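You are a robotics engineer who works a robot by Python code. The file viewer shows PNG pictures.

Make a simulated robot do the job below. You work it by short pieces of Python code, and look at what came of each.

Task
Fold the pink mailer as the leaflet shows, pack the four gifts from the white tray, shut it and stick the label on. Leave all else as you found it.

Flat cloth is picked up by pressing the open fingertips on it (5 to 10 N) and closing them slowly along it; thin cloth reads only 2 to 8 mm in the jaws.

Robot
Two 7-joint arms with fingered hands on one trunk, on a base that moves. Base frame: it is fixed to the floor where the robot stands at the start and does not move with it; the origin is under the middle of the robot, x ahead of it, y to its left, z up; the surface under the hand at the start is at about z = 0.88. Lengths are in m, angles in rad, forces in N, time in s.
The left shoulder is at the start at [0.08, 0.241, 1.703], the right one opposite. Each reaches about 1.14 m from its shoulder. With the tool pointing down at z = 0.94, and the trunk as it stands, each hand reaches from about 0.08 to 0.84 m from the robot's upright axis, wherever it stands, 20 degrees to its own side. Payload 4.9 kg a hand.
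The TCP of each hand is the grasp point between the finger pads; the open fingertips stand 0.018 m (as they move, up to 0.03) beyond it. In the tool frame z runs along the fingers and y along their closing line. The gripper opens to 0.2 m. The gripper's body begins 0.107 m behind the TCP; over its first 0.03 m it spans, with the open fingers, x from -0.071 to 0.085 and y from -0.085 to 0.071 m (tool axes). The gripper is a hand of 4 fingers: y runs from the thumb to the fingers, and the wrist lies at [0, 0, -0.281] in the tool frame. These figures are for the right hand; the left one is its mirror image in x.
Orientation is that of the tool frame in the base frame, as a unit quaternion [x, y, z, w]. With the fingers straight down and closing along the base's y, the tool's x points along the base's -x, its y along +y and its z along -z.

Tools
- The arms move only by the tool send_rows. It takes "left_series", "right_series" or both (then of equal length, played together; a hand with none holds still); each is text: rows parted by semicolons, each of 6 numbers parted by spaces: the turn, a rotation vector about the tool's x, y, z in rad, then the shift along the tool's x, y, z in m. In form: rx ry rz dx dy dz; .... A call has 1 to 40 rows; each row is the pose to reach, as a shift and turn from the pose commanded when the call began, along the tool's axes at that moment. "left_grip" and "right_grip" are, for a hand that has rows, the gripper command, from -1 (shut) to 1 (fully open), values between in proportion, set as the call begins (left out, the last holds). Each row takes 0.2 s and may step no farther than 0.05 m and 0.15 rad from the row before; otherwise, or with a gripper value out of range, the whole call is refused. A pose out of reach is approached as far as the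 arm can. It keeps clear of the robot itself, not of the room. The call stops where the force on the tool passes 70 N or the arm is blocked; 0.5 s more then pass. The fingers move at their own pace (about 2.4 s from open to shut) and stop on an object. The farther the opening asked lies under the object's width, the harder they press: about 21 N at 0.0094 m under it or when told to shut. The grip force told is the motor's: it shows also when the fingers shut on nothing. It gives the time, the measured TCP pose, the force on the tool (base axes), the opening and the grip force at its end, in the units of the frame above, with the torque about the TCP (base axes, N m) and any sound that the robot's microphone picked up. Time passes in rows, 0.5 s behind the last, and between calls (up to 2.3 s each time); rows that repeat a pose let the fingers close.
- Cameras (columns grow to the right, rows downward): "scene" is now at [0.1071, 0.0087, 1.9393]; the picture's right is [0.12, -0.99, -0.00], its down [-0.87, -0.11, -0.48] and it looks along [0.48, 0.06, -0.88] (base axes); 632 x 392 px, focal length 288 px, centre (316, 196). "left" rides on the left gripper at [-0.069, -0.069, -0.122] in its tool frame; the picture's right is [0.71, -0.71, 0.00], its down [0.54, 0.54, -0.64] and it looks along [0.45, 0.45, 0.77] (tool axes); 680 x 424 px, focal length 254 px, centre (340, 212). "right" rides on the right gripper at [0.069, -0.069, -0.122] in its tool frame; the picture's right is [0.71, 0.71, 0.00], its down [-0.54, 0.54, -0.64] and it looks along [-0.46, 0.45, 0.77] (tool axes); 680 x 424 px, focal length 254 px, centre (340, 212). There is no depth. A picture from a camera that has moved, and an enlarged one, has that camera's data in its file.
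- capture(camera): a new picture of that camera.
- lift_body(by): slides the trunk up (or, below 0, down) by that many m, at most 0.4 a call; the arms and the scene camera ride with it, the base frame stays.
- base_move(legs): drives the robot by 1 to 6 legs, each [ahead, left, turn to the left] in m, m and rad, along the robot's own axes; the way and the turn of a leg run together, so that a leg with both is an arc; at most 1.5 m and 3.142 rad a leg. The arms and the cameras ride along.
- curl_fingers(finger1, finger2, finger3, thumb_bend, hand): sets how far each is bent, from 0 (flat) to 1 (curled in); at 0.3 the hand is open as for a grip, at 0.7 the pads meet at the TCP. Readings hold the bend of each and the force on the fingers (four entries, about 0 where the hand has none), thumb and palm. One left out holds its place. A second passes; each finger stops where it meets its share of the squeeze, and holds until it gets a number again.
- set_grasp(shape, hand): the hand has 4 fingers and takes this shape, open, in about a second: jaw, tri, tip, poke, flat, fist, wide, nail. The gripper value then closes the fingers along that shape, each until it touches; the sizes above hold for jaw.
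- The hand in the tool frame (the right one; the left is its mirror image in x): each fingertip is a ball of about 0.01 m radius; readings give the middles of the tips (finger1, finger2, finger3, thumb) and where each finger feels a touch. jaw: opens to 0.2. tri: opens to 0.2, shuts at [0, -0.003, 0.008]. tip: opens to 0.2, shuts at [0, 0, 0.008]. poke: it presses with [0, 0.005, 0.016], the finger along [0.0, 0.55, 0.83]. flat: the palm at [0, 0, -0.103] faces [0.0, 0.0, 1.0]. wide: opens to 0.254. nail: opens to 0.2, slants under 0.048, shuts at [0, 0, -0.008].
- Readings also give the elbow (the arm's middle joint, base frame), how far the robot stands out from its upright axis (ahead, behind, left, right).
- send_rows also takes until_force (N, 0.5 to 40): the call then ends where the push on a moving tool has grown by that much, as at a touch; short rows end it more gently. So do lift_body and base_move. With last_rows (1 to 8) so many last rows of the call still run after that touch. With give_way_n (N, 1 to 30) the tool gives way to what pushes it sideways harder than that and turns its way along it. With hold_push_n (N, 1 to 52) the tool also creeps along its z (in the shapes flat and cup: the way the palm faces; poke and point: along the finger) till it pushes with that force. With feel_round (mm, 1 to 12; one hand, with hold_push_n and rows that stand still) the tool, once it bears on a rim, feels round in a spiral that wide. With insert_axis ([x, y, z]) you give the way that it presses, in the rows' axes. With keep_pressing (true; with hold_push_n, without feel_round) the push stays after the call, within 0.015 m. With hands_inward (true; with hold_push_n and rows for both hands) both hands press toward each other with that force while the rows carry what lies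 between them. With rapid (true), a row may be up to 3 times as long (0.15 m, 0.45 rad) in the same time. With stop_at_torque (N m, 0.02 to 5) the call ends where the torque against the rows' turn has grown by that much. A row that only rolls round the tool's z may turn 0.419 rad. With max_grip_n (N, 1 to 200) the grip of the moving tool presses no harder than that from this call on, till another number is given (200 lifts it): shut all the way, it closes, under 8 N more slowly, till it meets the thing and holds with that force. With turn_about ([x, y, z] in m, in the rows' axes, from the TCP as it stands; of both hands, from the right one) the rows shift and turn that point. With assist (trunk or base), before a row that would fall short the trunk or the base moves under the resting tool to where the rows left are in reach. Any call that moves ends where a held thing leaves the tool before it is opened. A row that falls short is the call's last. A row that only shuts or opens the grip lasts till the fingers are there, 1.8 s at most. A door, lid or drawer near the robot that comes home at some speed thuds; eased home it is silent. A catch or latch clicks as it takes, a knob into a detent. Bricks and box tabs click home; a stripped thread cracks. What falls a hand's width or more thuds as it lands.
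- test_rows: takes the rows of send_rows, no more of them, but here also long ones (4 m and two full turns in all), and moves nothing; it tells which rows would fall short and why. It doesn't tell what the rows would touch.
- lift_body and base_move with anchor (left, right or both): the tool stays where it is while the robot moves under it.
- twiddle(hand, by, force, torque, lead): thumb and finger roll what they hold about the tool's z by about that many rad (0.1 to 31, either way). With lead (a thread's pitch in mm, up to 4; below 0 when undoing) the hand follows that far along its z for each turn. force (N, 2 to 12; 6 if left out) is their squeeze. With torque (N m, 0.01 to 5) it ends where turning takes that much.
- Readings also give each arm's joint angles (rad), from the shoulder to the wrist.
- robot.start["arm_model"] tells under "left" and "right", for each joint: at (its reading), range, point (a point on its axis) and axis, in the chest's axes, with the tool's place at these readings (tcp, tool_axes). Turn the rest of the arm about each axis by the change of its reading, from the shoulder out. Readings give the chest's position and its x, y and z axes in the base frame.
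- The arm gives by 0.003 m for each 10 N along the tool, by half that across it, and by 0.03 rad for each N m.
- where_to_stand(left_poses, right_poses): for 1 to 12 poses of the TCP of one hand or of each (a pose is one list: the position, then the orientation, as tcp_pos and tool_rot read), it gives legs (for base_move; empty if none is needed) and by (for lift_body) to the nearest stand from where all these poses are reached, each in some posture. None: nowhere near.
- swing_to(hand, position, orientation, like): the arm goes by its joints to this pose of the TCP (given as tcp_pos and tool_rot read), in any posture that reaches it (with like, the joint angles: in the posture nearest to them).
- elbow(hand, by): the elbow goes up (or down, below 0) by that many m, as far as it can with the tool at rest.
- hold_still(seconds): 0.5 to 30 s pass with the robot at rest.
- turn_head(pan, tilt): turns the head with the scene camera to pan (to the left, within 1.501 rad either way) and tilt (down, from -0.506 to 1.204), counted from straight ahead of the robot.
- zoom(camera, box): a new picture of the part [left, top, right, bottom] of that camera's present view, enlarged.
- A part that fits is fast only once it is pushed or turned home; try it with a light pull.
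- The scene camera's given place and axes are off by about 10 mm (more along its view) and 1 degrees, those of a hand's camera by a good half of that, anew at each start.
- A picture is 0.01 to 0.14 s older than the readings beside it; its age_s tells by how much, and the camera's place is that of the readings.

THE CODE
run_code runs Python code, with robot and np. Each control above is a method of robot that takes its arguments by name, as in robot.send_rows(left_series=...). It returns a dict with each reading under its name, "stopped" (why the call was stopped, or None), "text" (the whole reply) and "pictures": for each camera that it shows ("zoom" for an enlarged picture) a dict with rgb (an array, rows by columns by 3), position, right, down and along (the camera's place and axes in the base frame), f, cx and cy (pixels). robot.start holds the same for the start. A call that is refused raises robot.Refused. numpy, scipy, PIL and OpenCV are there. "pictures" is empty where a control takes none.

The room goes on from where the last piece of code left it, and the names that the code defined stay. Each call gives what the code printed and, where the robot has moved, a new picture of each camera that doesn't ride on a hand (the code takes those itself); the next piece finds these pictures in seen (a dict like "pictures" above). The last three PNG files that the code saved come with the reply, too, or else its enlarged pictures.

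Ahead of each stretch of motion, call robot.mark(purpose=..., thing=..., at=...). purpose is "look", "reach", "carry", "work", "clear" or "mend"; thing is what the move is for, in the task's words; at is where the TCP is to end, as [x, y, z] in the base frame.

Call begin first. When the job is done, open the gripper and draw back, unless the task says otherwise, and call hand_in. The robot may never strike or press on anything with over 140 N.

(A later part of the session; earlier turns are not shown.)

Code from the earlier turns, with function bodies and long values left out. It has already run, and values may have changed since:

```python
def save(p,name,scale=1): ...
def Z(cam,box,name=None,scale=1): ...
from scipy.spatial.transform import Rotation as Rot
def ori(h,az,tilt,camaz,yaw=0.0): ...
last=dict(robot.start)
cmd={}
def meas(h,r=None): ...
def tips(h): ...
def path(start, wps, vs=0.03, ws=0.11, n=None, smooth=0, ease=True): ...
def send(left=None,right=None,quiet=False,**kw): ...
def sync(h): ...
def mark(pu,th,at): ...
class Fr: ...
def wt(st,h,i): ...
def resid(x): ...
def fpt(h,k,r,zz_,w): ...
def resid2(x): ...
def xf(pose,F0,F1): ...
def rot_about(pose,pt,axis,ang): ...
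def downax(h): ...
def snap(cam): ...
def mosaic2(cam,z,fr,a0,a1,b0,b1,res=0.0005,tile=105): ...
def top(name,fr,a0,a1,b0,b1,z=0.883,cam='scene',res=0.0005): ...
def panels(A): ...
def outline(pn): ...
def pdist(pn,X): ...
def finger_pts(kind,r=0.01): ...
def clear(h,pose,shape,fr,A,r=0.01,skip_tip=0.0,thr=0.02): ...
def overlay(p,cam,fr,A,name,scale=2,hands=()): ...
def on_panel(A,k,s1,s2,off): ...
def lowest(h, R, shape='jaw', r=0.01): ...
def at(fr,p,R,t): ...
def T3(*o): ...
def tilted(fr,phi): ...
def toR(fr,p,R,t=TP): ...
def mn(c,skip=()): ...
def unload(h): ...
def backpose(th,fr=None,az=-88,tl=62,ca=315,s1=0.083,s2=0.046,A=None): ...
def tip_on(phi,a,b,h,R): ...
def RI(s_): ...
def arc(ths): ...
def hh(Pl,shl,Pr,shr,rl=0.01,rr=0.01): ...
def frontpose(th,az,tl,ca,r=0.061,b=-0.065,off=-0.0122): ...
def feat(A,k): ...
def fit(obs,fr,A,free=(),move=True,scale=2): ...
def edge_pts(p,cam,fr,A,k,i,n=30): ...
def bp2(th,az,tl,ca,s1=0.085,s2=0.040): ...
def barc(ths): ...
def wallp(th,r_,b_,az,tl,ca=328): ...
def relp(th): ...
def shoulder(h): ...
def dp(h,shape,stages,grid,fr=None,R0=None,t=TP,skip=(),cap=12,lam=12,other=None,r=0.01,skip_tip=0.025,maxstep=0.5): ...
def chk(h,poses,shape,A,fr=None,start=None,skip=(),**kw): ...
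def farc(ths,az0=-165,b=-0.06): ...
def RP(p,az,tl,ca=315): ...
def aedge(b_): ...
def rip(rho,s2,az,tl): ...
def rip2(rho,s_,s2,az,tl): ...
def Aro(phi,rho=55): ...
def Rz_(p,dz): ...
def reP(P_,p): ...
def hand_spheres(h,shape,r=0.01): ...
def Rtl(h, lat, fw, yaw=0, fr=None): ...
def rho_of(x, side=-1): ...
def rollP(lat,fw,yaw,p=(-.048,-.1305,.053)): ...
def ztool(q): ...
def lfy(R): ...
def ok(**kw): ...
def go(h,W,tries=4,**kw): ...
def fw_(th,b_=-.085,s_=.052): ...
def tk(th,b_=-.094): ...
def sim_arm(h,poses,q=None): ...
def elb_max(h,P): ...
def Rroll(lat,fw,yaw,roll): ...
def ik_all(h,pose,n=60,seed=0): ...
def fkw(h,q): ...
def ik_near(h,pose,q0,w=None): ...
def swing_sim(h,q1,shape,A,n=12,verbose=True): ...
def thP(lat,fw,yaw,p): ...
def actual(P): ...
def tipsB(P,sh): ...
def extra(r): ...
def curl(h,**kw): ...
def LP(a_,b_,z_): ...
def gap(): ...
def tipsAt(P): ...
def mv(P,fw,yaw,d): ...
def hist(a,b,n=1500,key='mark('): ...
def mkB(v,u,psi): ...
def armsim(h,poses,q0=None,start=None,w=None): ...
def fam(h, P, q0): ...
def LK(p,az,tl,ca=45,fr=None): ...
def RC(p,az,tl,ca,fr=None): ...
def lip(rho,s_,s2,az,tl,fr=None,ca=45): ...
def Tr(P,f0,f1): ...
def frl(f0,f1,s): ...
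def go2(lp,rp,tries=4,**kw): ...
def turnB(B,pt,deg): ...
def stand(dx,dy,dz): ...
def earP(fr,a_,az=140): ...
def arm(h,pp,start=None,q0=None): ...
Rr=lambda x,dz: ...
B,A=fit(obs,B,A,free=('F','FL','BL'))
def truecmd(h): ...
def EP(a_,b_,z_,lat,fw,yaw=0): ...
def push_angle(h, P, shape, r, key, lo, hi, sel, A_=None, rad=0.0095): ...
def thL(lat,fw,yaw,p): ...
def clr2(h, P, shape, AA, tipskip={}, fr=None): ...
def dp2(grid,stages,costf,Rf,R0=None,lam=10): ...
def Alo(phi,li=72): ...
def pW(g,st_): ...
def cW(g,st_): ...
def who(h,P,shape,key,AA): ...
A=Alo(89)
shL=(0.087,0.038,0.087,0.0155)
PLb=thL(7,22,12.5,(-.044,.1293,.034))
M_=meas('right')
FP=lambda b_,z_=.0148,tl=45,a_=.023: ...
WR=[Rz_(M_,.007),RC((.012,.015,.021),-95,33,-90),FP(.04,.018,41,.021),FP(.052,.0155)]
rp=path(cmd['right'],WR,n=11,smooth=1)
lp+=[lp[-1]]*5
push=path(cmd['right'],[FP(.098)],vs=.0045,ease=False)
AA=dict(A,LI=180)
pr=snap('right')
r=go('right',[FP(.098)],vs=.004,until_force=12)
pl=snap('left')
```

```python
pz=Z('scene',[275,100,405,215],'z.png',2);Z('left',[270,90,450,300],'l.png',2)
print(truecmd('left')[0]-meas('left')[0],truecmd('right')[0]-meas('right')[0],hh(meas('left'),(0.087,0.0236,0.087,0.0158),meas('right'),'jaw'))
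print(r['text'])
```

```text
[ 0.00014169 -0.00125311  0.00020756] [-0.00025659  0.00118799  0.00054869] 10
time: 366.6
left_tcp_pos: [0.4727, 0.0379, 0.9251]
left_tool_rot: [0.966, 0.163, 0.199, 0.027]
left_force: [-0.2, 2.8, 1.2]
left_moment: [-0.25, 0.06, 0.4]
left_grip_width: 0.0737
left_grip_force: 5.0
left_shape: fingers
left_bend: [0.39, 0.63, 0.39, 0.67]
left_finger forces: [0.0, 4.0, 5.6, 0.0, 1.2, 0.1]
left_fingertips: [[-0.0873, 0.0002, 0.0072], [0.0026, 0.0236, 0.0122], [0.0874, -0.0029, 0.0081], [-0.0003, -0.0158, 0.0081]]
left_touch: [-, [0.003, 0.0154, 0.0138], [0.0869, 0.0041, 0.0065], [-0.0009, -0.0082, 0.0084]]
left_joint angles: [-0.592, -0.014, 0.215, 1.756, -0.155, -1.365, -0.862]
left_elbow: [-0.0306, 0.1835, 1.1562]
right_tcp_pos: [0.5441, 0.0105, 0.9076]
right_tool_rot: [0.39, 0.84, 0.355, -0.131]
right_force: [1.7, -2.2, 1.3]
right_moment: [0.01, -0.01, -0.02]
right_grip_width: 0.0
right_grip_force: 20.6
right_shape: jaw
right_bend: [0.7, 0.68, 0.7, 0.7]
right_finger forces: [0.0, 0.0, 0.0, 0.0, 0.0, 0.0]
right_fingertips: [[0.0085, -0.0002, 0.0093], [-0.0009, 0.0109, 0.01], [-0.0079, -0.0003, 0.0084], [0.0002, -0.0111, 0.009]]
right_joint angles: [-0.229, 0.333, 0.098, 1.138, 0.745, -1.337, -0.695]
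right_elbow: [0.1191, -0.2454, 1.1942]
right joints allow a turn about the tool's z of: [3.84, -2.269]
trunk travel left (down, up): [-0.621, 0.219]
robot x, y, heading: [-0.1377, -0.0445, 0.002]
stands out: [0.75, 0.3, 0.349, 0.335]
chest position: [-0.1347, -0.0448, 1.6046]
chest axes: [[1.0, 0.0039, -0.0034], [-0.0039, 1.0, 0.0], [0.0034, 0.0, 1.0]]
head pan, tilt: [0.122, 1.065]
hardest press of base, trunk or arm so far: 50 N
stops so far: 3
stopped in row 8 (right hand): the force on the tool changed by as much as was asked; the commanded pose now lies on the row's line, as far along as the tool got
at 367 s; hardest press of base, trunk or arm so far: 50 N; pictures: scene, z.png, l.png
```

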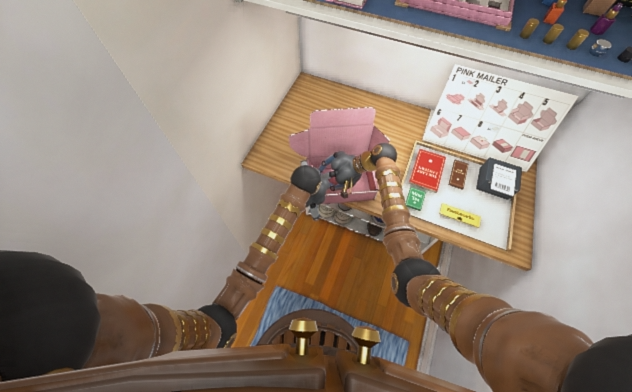

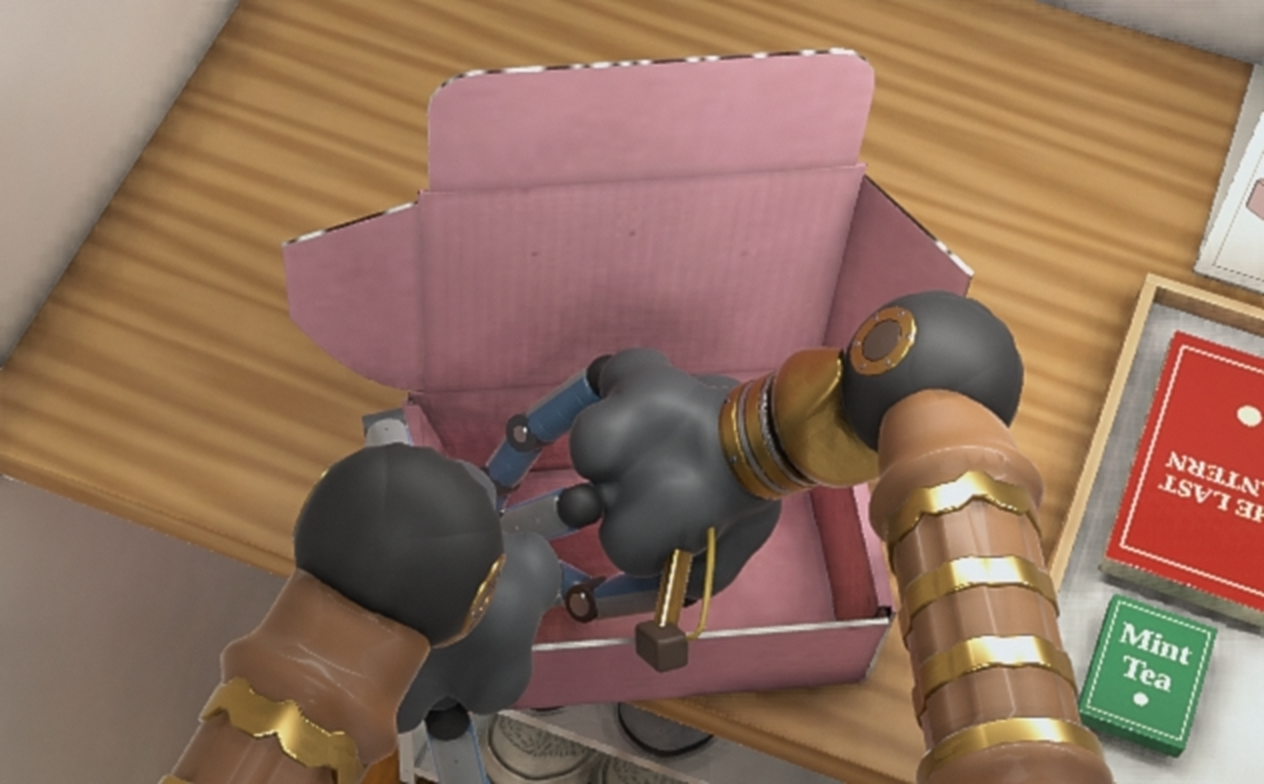

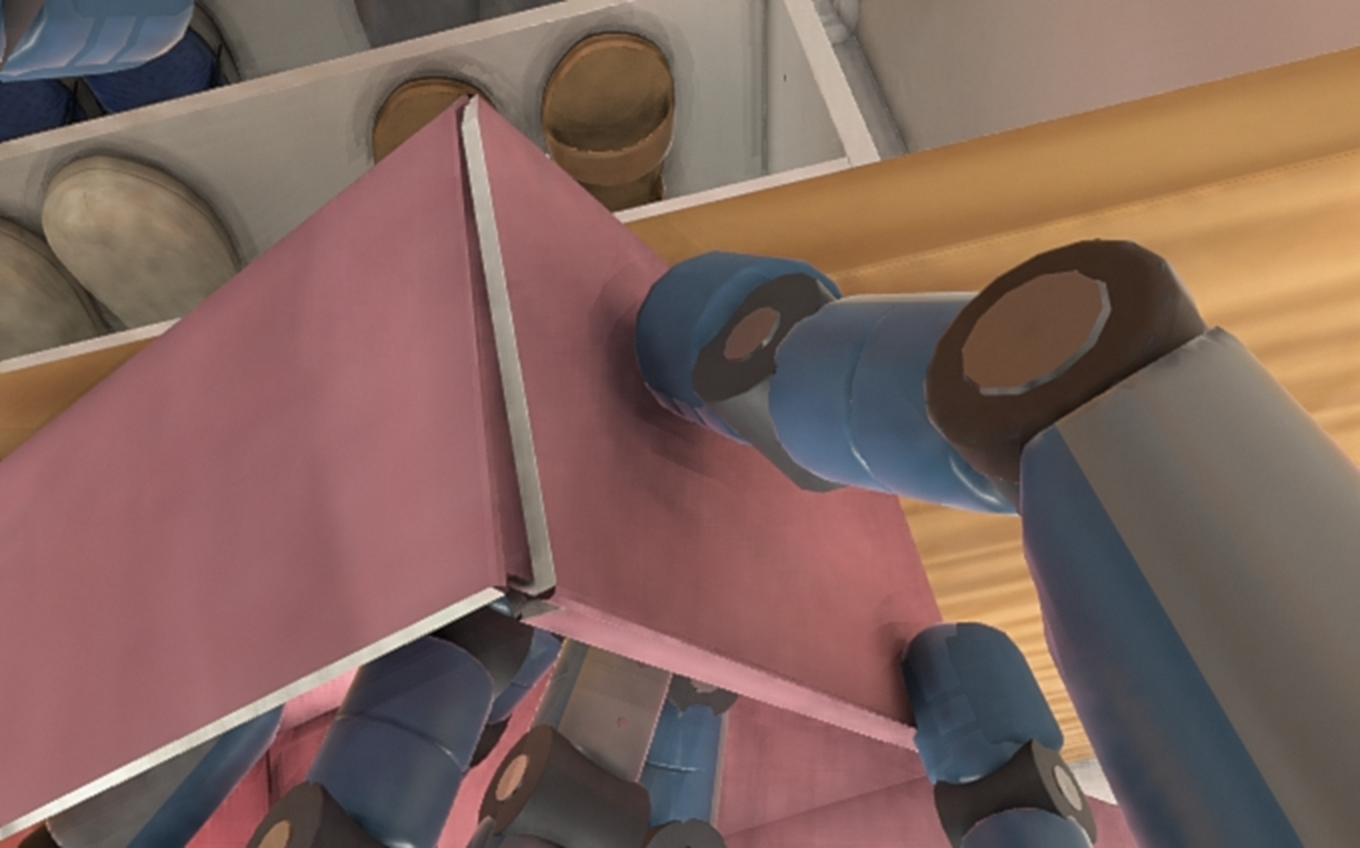

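```python
cmd['left']=truecmd('left');cmd['right']=truecmd('right')
pt=tips('left')[3];L0=cmd['left'];R0=cmd['right'];n=9
def Lk(s):
    P=rot_about(L0,pt,[0,0,1],np.radians(-7.5*s));return (P[0]+B.R@np.array([0,-.004*s,0]),P[1])
lp=[Lk((i+1)/n) for i in range(n)];rp=[(R0[0]+B.R@np.array([0,.013,.003])*(i+1)/n,R0[1]) for i in range(n)]
print(hh(lp[-1],(0.087,0.015,0.087,0.0158),rp[-1],'jaw'))
r=go2(lp,rp,until_force=22)
print(B.l(tips('left')).round(4).tolist(),B.l(tips('right')).round(4).tolist(),last['left_fingertips'])
pl=snap('left');overlay(pl,'left',B,AA,'l.png');Z('right',[250,40,570,240],'r.png',2)
```

```text
7
t 368.9 stopped: None
  | left joints allow a turn about the tool's z of: [1.92, -4.014]
  | right joints allow a turn about the tool's z of: [3.84, -2.269]
  | hardest press of base, trunk or arm so far: 50 N
  | stops so far: 3
  left tcp [0.4716, 0.0362, 0.9262] F [-0.7, 11.6, 2.0] M [-0.27, -0.14, 0.94] w 0.0735 ff [0.1, 0.8, 10.9, 0.0, 1.0, 0.1] q [-0.581, -0.028, 0.223, 1.772, -0.106, -1.342, -0.991] elb [-0.0338, 0.1891, 1.1541] dcmd [0.5 3.7 0.9]
  right tcp [0.5428, 0.0198, 0.9107] F [1.9, -11.8, -1.7] M [-0.04, 0.03, -0.03] w 0.0 ff [0.0, 0.1, 0.0, 0.1, 0.0, 0.0] q [-0.241, 0.337, 0.093, 1.136, 0.75, -1.33, -0.682] elb [0.1248, -0.2454, 1.1965] dcmd [ 0.2 -4.8 -0.4]
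[[-0.1228, 0.1058, 0.0037], [-0.0371, 0.1008, 0.0365], [0.0372, 0.1413, 0.0696], [-0.0437, 0.1342, 0.0327]] [[0.0199, 0.1053, 0.0248], [0.0335, 0.1045, 0.0252], [0.0294, 0.0955, 0.0165], [0.0157, 0.0973, 0.0164]] [[-0.0873, 0.0002, 0.0072], [0.0029, 0.0173, 0.0113], [0.0889, -0.0117, 0.0074], [-0.0001, -0.0168, 0.0098]]
at 369 s; hardest press of base, trunk or arm so far: 50 N; pictures: scene, l.png, r.png
```

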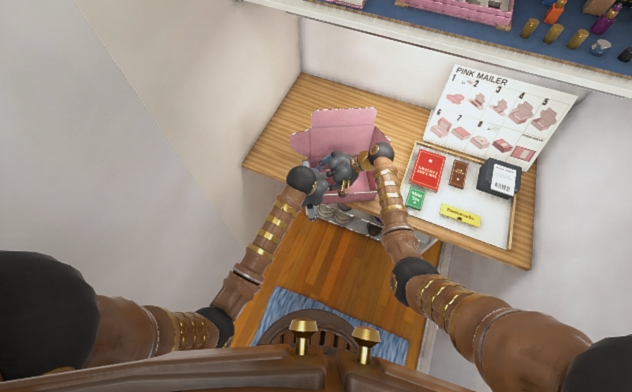

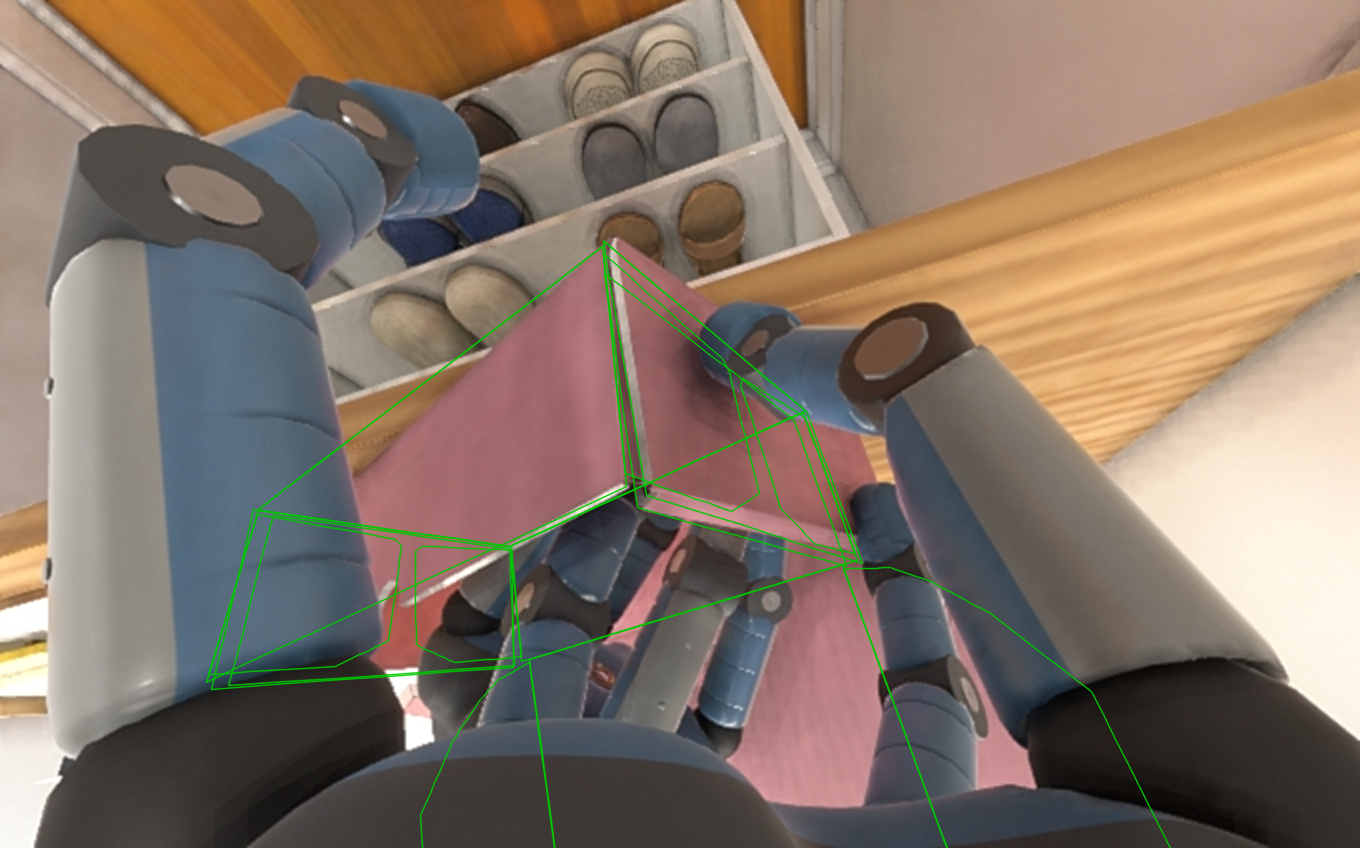

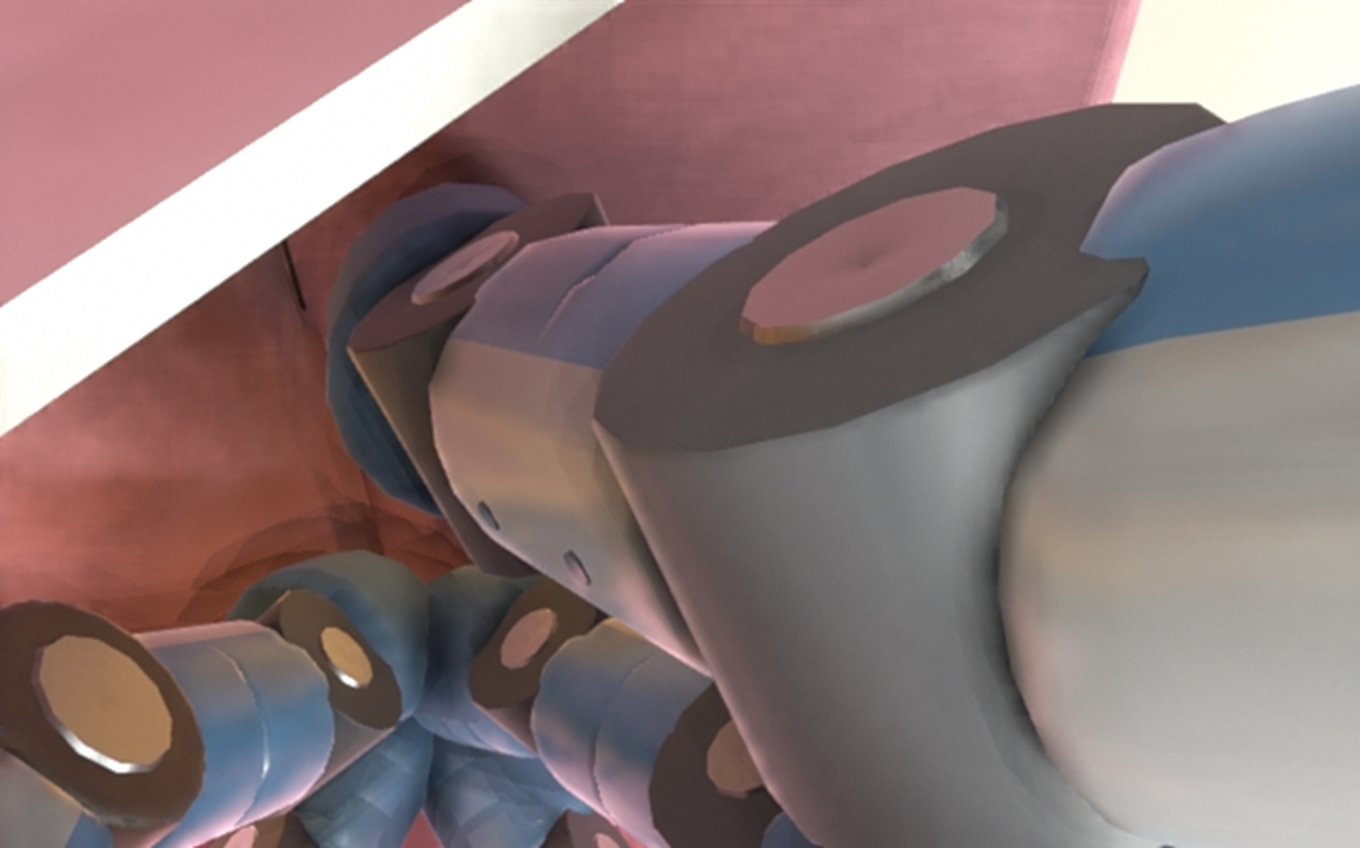

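```python
pt=tips('left')[3];L0=cmd['left'];R0=cmd['right'];n=7
def Lk(s):
    P=rot_about(L0,pt,[0,0,1],np.radians(-3.5*s));return (P[0]+B.R@np.array([0,-.003*s,0]),P[1])
lp=[Lk((i+1)/n) for i in range(n)];rp=[(R0[0]+B.R@np.array([0,.008,0])*(i+1)/n,R0[1]) for i in range(n)]
r=go2(lp,rp,until_force=12)
print(B.l(tips('left')).round(4).tolist(),B.l(tips('right')).round(4).tolist(),last['left_fingertips'])
pl=snap('left');overlay(pl,'left',B,AA,'l.png');Z('right',[250,40,570,240],'r.png',2)
```

```text
resume from 0
t 372.8 stopped: stopped in row 6 (right hand): the force on the tool changed by as much as was asked; the commanded pose now lies on the row's line, as far along as the tool got
  | left joints allow a turn about the tool's z of: [1.92, -4.014]
  | right joints allow a turn about the tool's z of: [3.84, -2.443]
  | hardest press of base, trunk or arm so far: 50 N
  | stops so far: 3
  | stopped in row 6 (right hand): the force on the tool changed by as much as was asked; the commanded pose now lies on the row's line, as far along as the tool got
  left tcp [0.4707, 0.0384, 0.9254] F [-0.2, 4.9, 1.3] M [-0.19, 0.15, 0.47] w 0.0735 ff [0.1, 2.7, 6.0, 0.1, 1.3, 0.0] q [-0.572, -0.03, 0.223, 1.773, -0.086, -1.342, -1.037] elb [-0.0351, 0.1907, 1.1556] dcmd [0. 0. 0.]
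  right tcp [0.5441, 0.0236, 0.9114] F [-0.1, -5.0, 0.8] M [0.02, -0.01, 0.0] w 0.0 ff [0.0, 0.1, 0.1, 0.0, 0.0, 0.1] q [-0.246, 0.337, 0.087, 1.14, 0.747, -1.323, -0.674] elb [0.1224, -0.2422, 1.1935] dcmd [0. 0. 0.]
[[-0.1239, 0.1106, 0.0031], [-0.0394, 0.112, 0.0387], [0.0366, 0.1389, 0.0686], [-0.0449, 0.137, 0.0336]] [[0.0216, 0.1089, 0.0254], [0.0343, 0.1084, 0.027], [0.0312, 0.0999, 0.0187], [0.0174, 0.1009, 0.0171]] [[-0.0873, 0.0002, 0.0072], [0.004, 0.0085, 0.0074], [0.0881, -0.0098, 0.0072], [-0.0003, -0.0173, 0.0077]]
at 373 s; hardest press of base, trunk or arm so far: 50 N; pictures: scene, l.png, r.png
```

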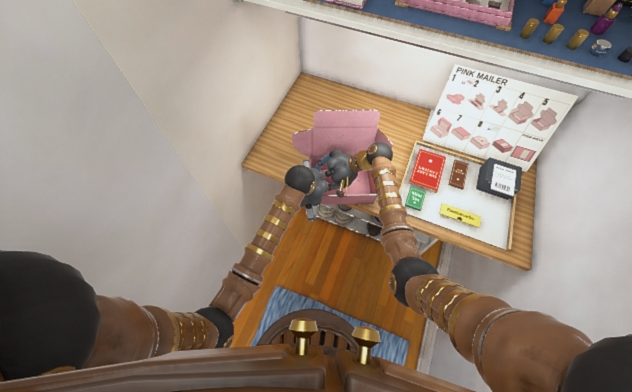

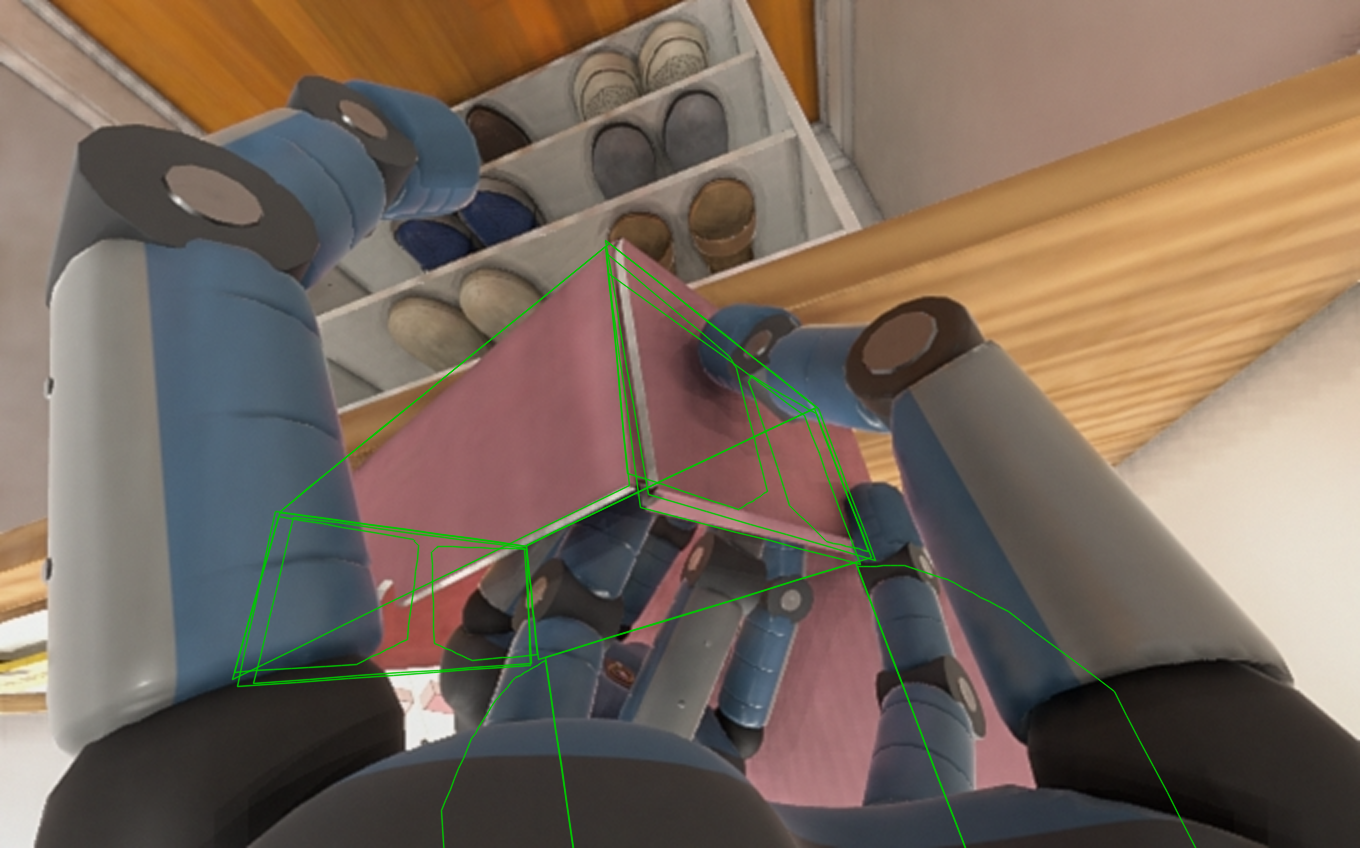

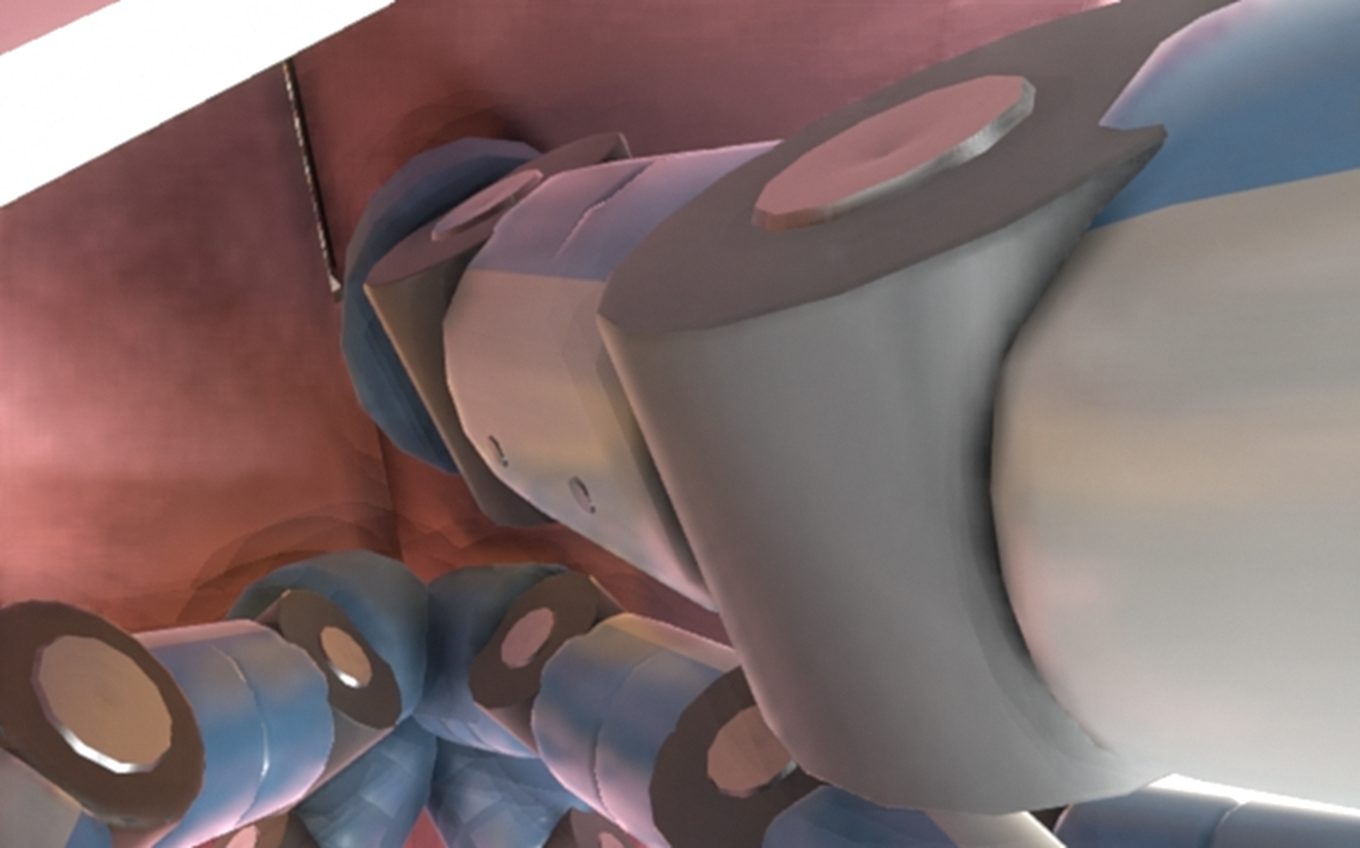

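```python
r=curl('left',finger2=0.78)
print(last['left_fingertips'])
pz=Z('scene',[275,100,405,215],'z.png',2);pl=snap('left');save(pl,'l.png',2)
```

```text
373.8 None [0.39, 0.7, 0.39, 0.7] [0.0, 7.0, 6.0, 0.1, 9.5, 0.0] [-1.4, 9.3, 1.8] [[-0.0422, 0.1123, 0.0383], [-0.0438, 0.1354, 0.0336]] []
[[-0.0873, 0.0002, 0.0072], [0.0005, 0.0086, 0.0078], [0.0867, -0.0058, 0.0097], [-0.0003, -0.0149, 0.0095]]
at 374 s; hardest press of base, trunk or arm so far: 50 N; pictures: scene, z.png, l.png
```

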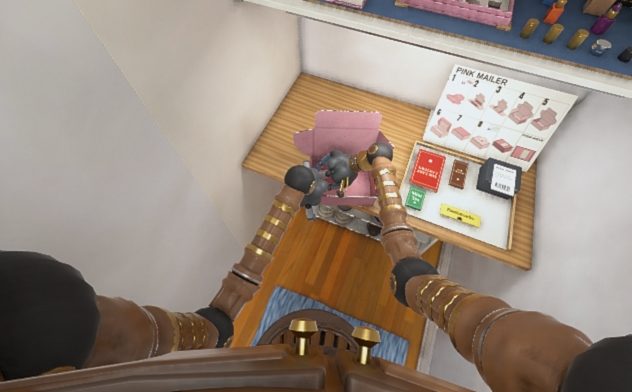

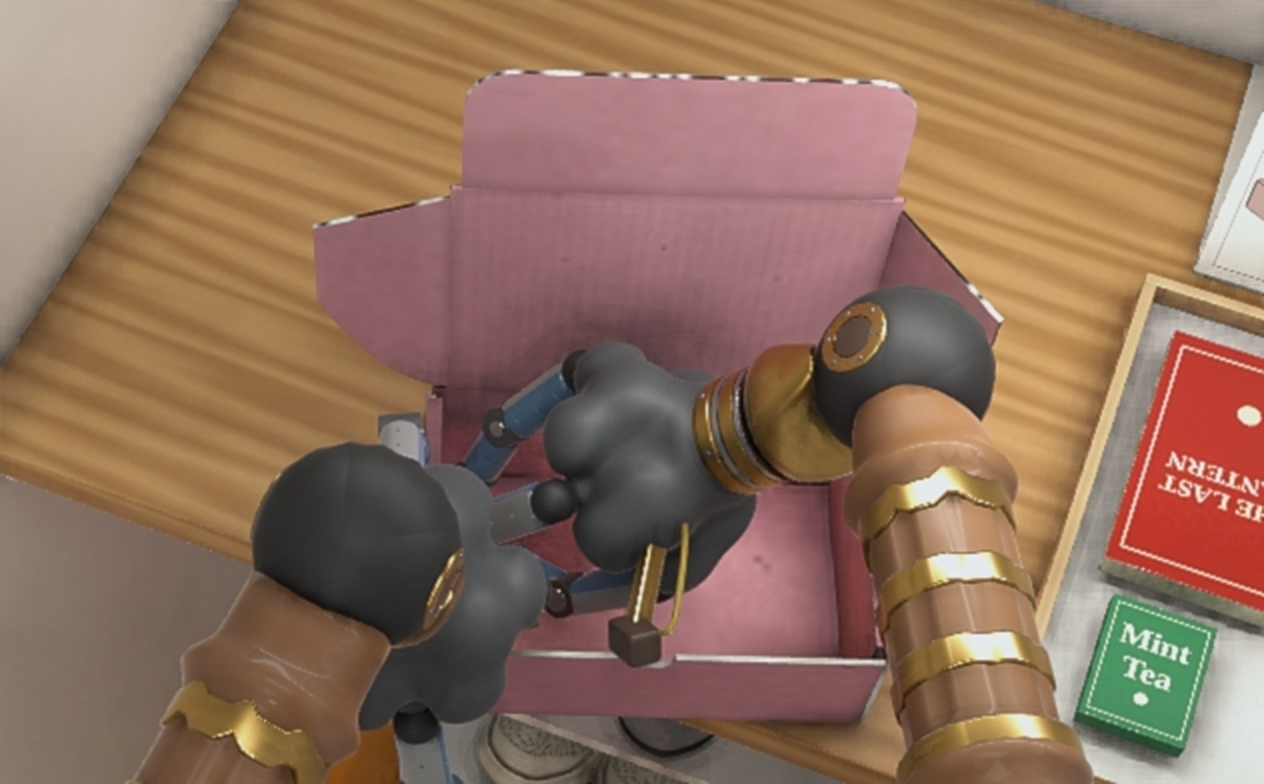

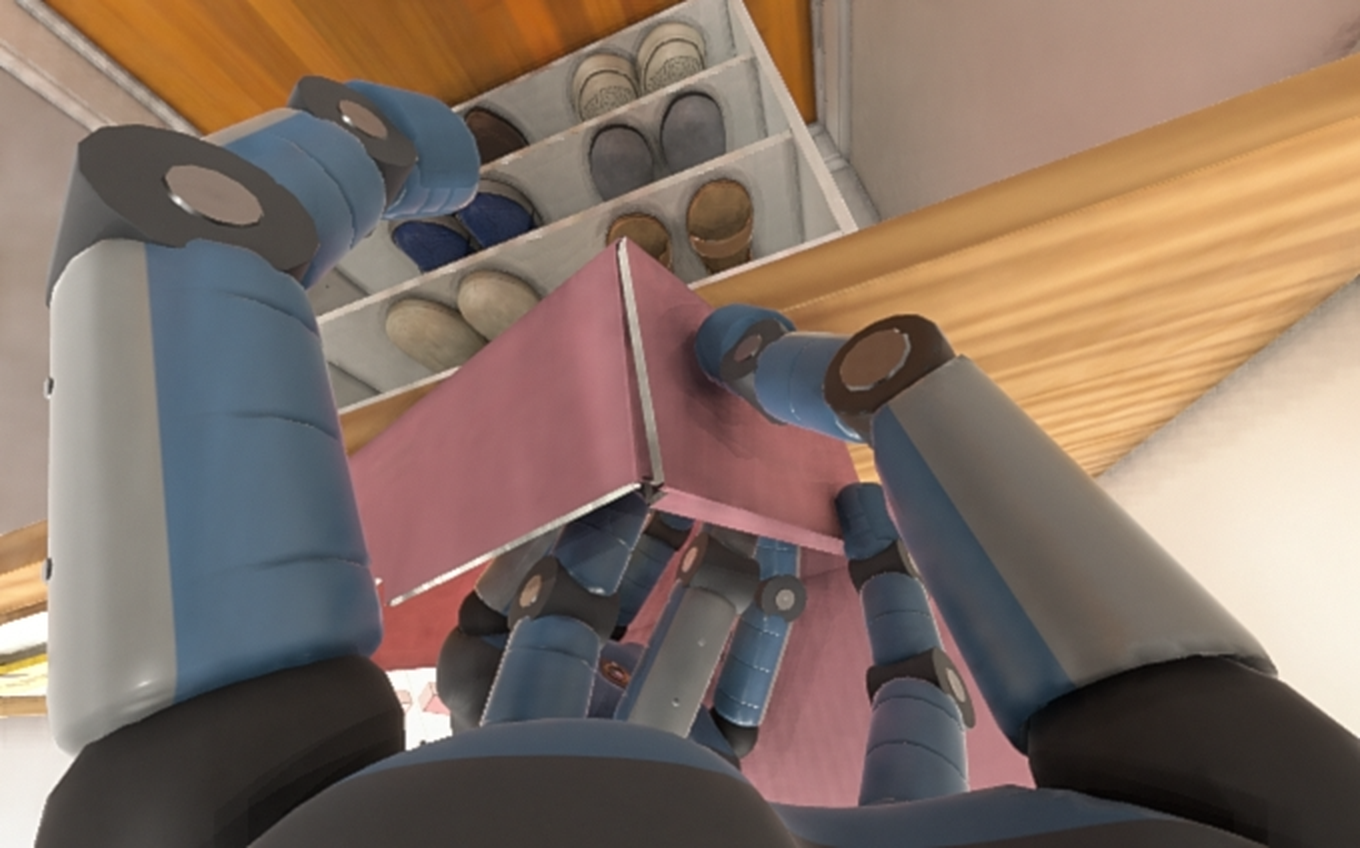

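```python
A.update(LO=90,LI=180,FL=90,BL=90)
obs=[(pz,'scene',{('lid',2):(452,187),('lid',1):(903,200),('DL',5):(314,227),('base',0):(859,719),('F',1):(884,663),('B',2):(439,389)}),(pl,'left',{('base',3):(622,241),('F',2):(640,486),('LO',1):(657,486)})]
B,A=fit(obs,B,A,free=('B','F','lid','LO'))
overlay(pz,'scene',B,A,'z.png');overlay(pl,'left',B,A,'l.png')
print(B.l(tips('left')).round(4),B.l(tips('right')).round(4),last['right_force'],last['left_moment'])
ftL=np.array([[-.0873,0,.0072],[0,.0086,.0078],[.0867,0,.0078],[0,-.0149,.009]])
TCl=truecmd('left');print(B.l(TCl[0]+ftL@TCl[1].T).round(4))
```

```text
fit [ 0.0517 -0.4051  0.0015] yaw 20.4 {'B': 86.8, 'F': 87.0, 'lid': -1.6, 'LO': 89.2} rms 1.03
[[-0.1248  0.1068  0.0044]
 [-0.0434  0.1074  0.0383]
 [ 0.0357  0.1304  0.0676]
 [-0.0449  0.1305  0.0336]] [[0.0207 0.1037 0.0246]
 [0.0335 0.103  0.0261]
 [0.0291 0.093  0.017 ]
 [0.0165 0.0956 0.0163]] [2.0, -8.1, -1.5] [-0.07, -0.08, 0.54]
[[-0.1247  0.1026  0.0037]
 [-0.0437  0.103   0.0373]
 [ 0.0354  0.1205  0.0693]
 [-0.0447  0.1262  0.0335]]
at 374 s; hardest press of base, trunk or arm so far: 50 N; pictures: scene, z.png, l.png
```

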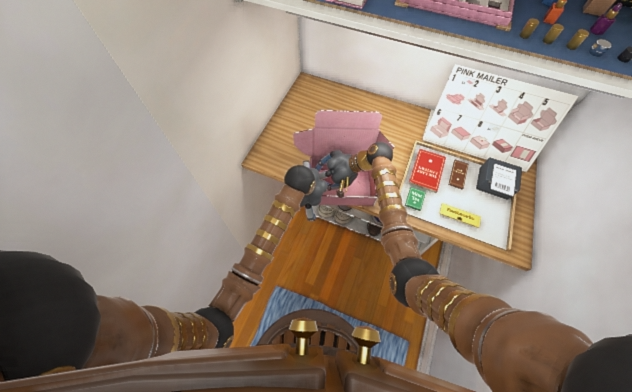

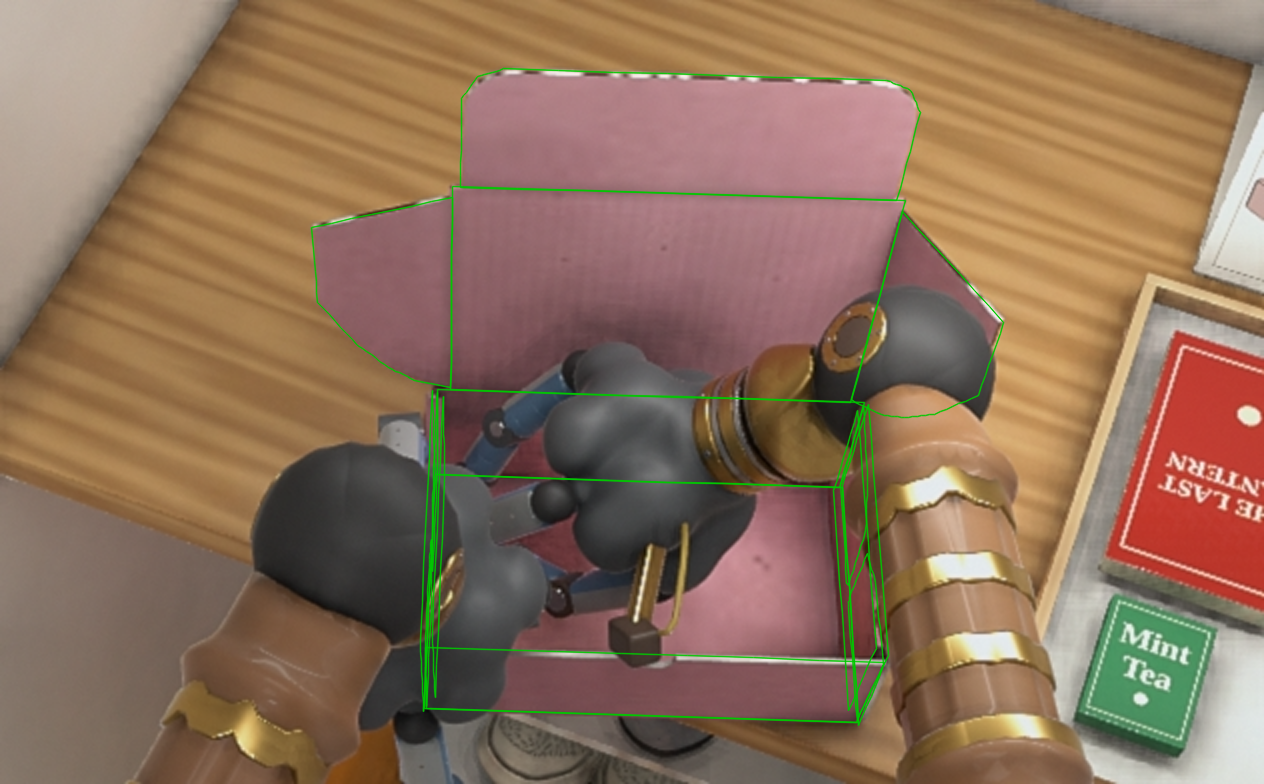

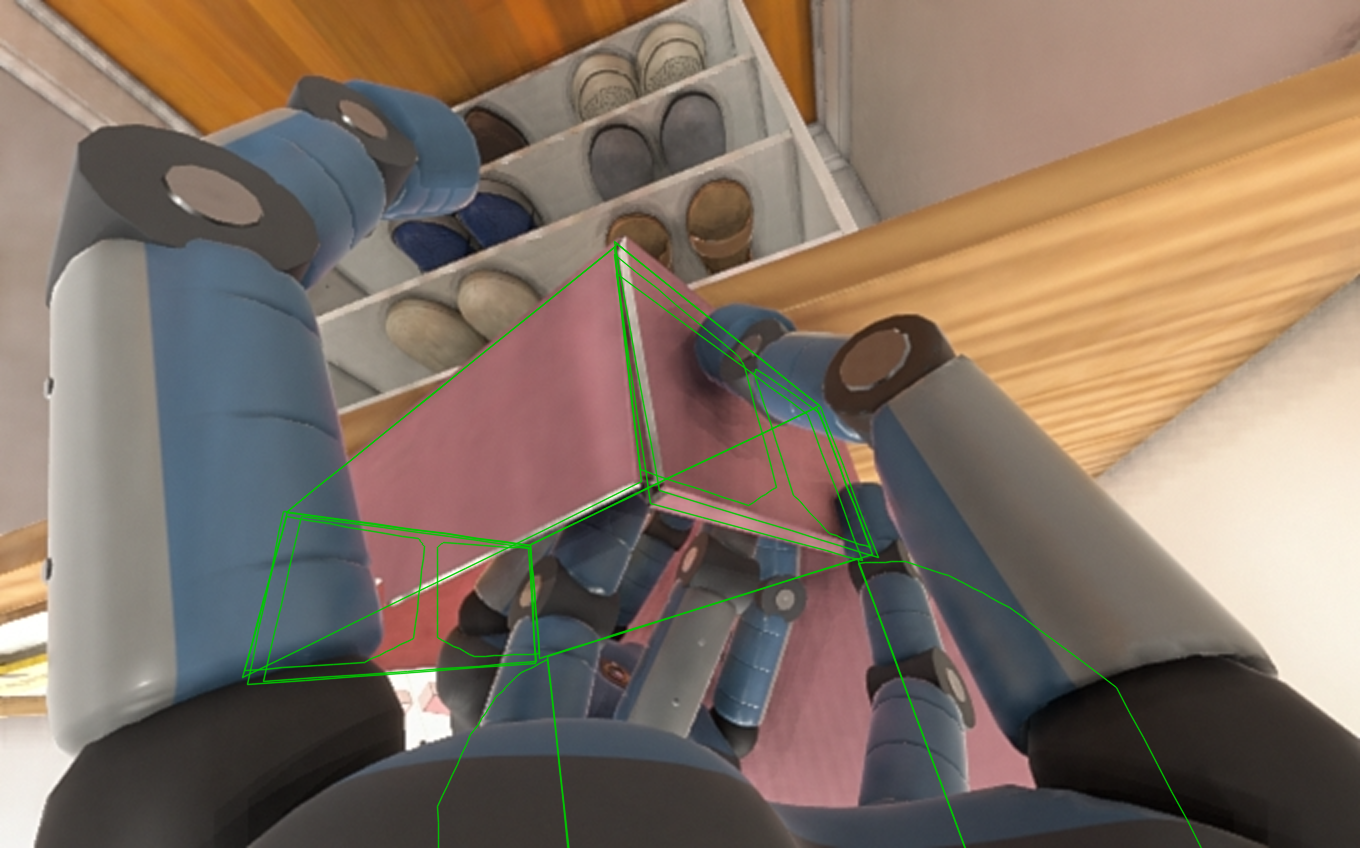

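```python
PCt=np.array([0,-.003,.0085])
def pcL(lat,fw,yaw,p):return toR(B,np.array(p,float),Rtl('left',lat,fw,yaw),PCt)
shL=(0.087,0.009,0.087,0.015)
cmd['left']=truecmd('left');cmd['right']=truecmd('right')
Rm=meas('left')[1];e=Rot.from_matrix(B.R.T@Rm@ori('left',0,0,135,0).T).as_euler('xyz',degrees=True);print('lat,fw,yaw',-e[0],-e[1],e[2])
WT=[pcL(7,23,9,(-.043,.119,.038)),pcL(7,33,11,(-.034,.119,.049)),pcL(7,35,9,(-.032,.119,.053)),pcL(7,35,1,(-.032,.119,.053))]
Rlow=Rz_(meas('right'),-.0045)
for P in WT+[Rz_(WT[-1],-.02)]:
    print(B.l(P[0]+ftL@P[1].T).round(3).tolist(),clr2('left',P,shL,A,{'LO':[1,3],'LI':[1,3],'FL':[1,3]}),hh(P,shL,Rlow,'jaw'))
print(clr2('right',Rlow,'jaw',A,{}))
pp=path(cmd['left'],WT,vs=.006,ws=.05,smooth=1);arm('left',pp);print(len(pp),ok(left=pp))
```

```text
lat,fw,yaw 7.335525237920804 22.352448587596555 6.380037111888645
[[-0.123, 0.104, 0.005], [-0.042, 0.108, 0.04], [0.036, 0.129, 0.073], [-0.044, 0.131, 0.036]] {'F': 12, 'FL': 14, 'BL': -2, 'LO': -4, 'LI': 2} 17
[[-0.106, 0.102, 0.003], [-0.033, 0.108, 0.051], [0.037, 0.13, 0.097], [-0.035, 0.131, 0.047]] {'base': 16, 'F': 16, 'FL': 15, 'BL': 13, 'LO': 7, 'LI': 10} 8
[[-0.103, 0.105, 0.004], [-0.031, 0.108, 0.055], [0.038, 0.127, 0.104], [-0.033, 0.131, 0.051]] {'base': 14, 'F': 13, 'FL': 15, 'BL': 18, 'LO': 12, 'LI': 11} 6
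[[-0.104, 0.115, 0.004], [-0.033, 0.108, 0.055], [0.038, 0.117, 0.104], [-0.031, 0.131, 0.051]] {'base': 15, 'F': 13, 'FL': 13, 'BL': 16, 'LO': 11, 'LI': 9} 10
[[-0.104, 0.115, -0.016], [-0.033, 0.108, 0.035], [0.038, 0.117, 0.084], [-0.031, 0.131, 0.031]] {'base': 19, 'F': 1, 'FL': 13, 'BL': -4, 'LO': -8, 'LI': -8} 15
{'base': 1, 'F': 19, 'FL': 10, 'B': 11, 'BL': 0, 'lid': 8, 'LO': 1, 'LI': -5, 'desk': 2}
left err 0.0000 j6 -1.27 -1.11 j7 -1.07 -0.9 j5 -0.26 -0.16 j4min 1.78 elb x> 0.07 |y|> 0.24 u [0.28 0.29] wrist x> 0.45 wrist u [0.33 0.35]
10 every row is in reach
at 374 s; hardest press of base, trunk or arm so far: 50 N; pictures: scene
```

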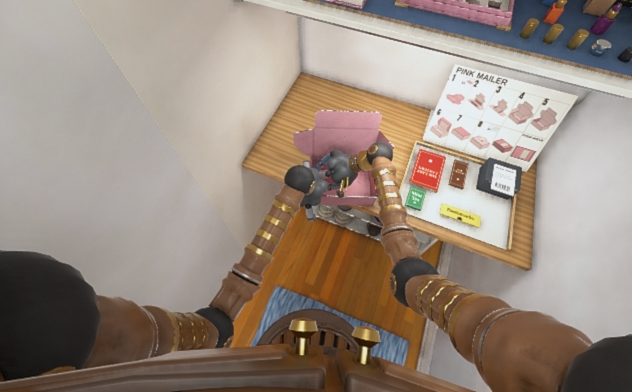

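```python
mark('work','pink mailer: hold the base down',Rlow[0])
r=send(right=[cmd['right']]*6,hold_push_n=24,insert_axis=downax('right'),keep_pressing=True)
print(B.l(tips('right')).round(4).tolist(),last['left_force'])
cmd['left']=truecmd('left')
mark('work','pink mailer: press the left inner wall down',WT[-1][0])
r=go('left',WT,vs=.006,ws=.05,smooth=1)
print(B.l(tips('left')).round(4).tolist(),B.l(tips('right')).round(4).tolist(),last['right_force'])
pl=snap('left');overlay(pl,'left',B,A,'l.png');pr=snap('right');overlay(pr,'right',B,A,'r.png')
```

```text
t 375.1 stopped: None
  | right joints allow a turn about the tool's z of: [3.84, -2.269]
  | hardest press of base, trunk or arm so far: 50 N
  | stops so far: 3
  right tcp [0.5433, 0.0225, 0.9053] F [-6.3, -9.5, 24.0] M [0.2, 0.18, -0.02] w 0.0 ff [0.1, 0.0, 0.0, 0.1, 58.6, 0.0] q [-0.241, 0.347, 0.091, 1.098, 0.759, -1.304, -0.7] elb [0.1256, -0.2428, 1.1971] dcmd [0. 0. 0.]
[[0.0211, 0.103, 0.021], [0.0335, 0.103, 0.0197], [0.03, 0.0935, 0.0117], [0.0159, 0.0944, 0.012]] [2.2, 8.5, -0.2]
t 377.6 stopped: None
  | left joints allow a turn about the tool's z of: [1.92, -4.189]
  | hardest press of base, trunk or arm so far: 50 N
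  | stops so far: 3
  left tcp [0.4787, 0.0411, 0.9438] F [-5.3, 3.6, -0.1] M [0.02, 0.09, 0.07] w 0.0733 ff [0.1, 6.8, 0.0, 0.1, 10.8, 0.0] q [-0.593, -0.126, 0.211, 1.834, -0.154, -1.119, -1.093] elb [-0.0693, 0.213, 1.1552] dcmd [-2.5  0.3  1.1]
[[-0.1071, 0.1164, 0.0056], [-0.0394, 0.1076, 0.053], [0.0361, 0.1164, 0.105], [-0.0333, 0.1312, 0.0519]] [[0.0241, 0.1044, 0.0212], [0.0363, 0.1058, 0.0201], [0.033, 0.0947, 0.0118], [0.0184, 0.0962, 0.0126]] [-1.1, -5.2, 23.6]
at 378 s; hardest press of base, trunk or arm so far: 50 N; pictures: scene, l.png, r.png
```

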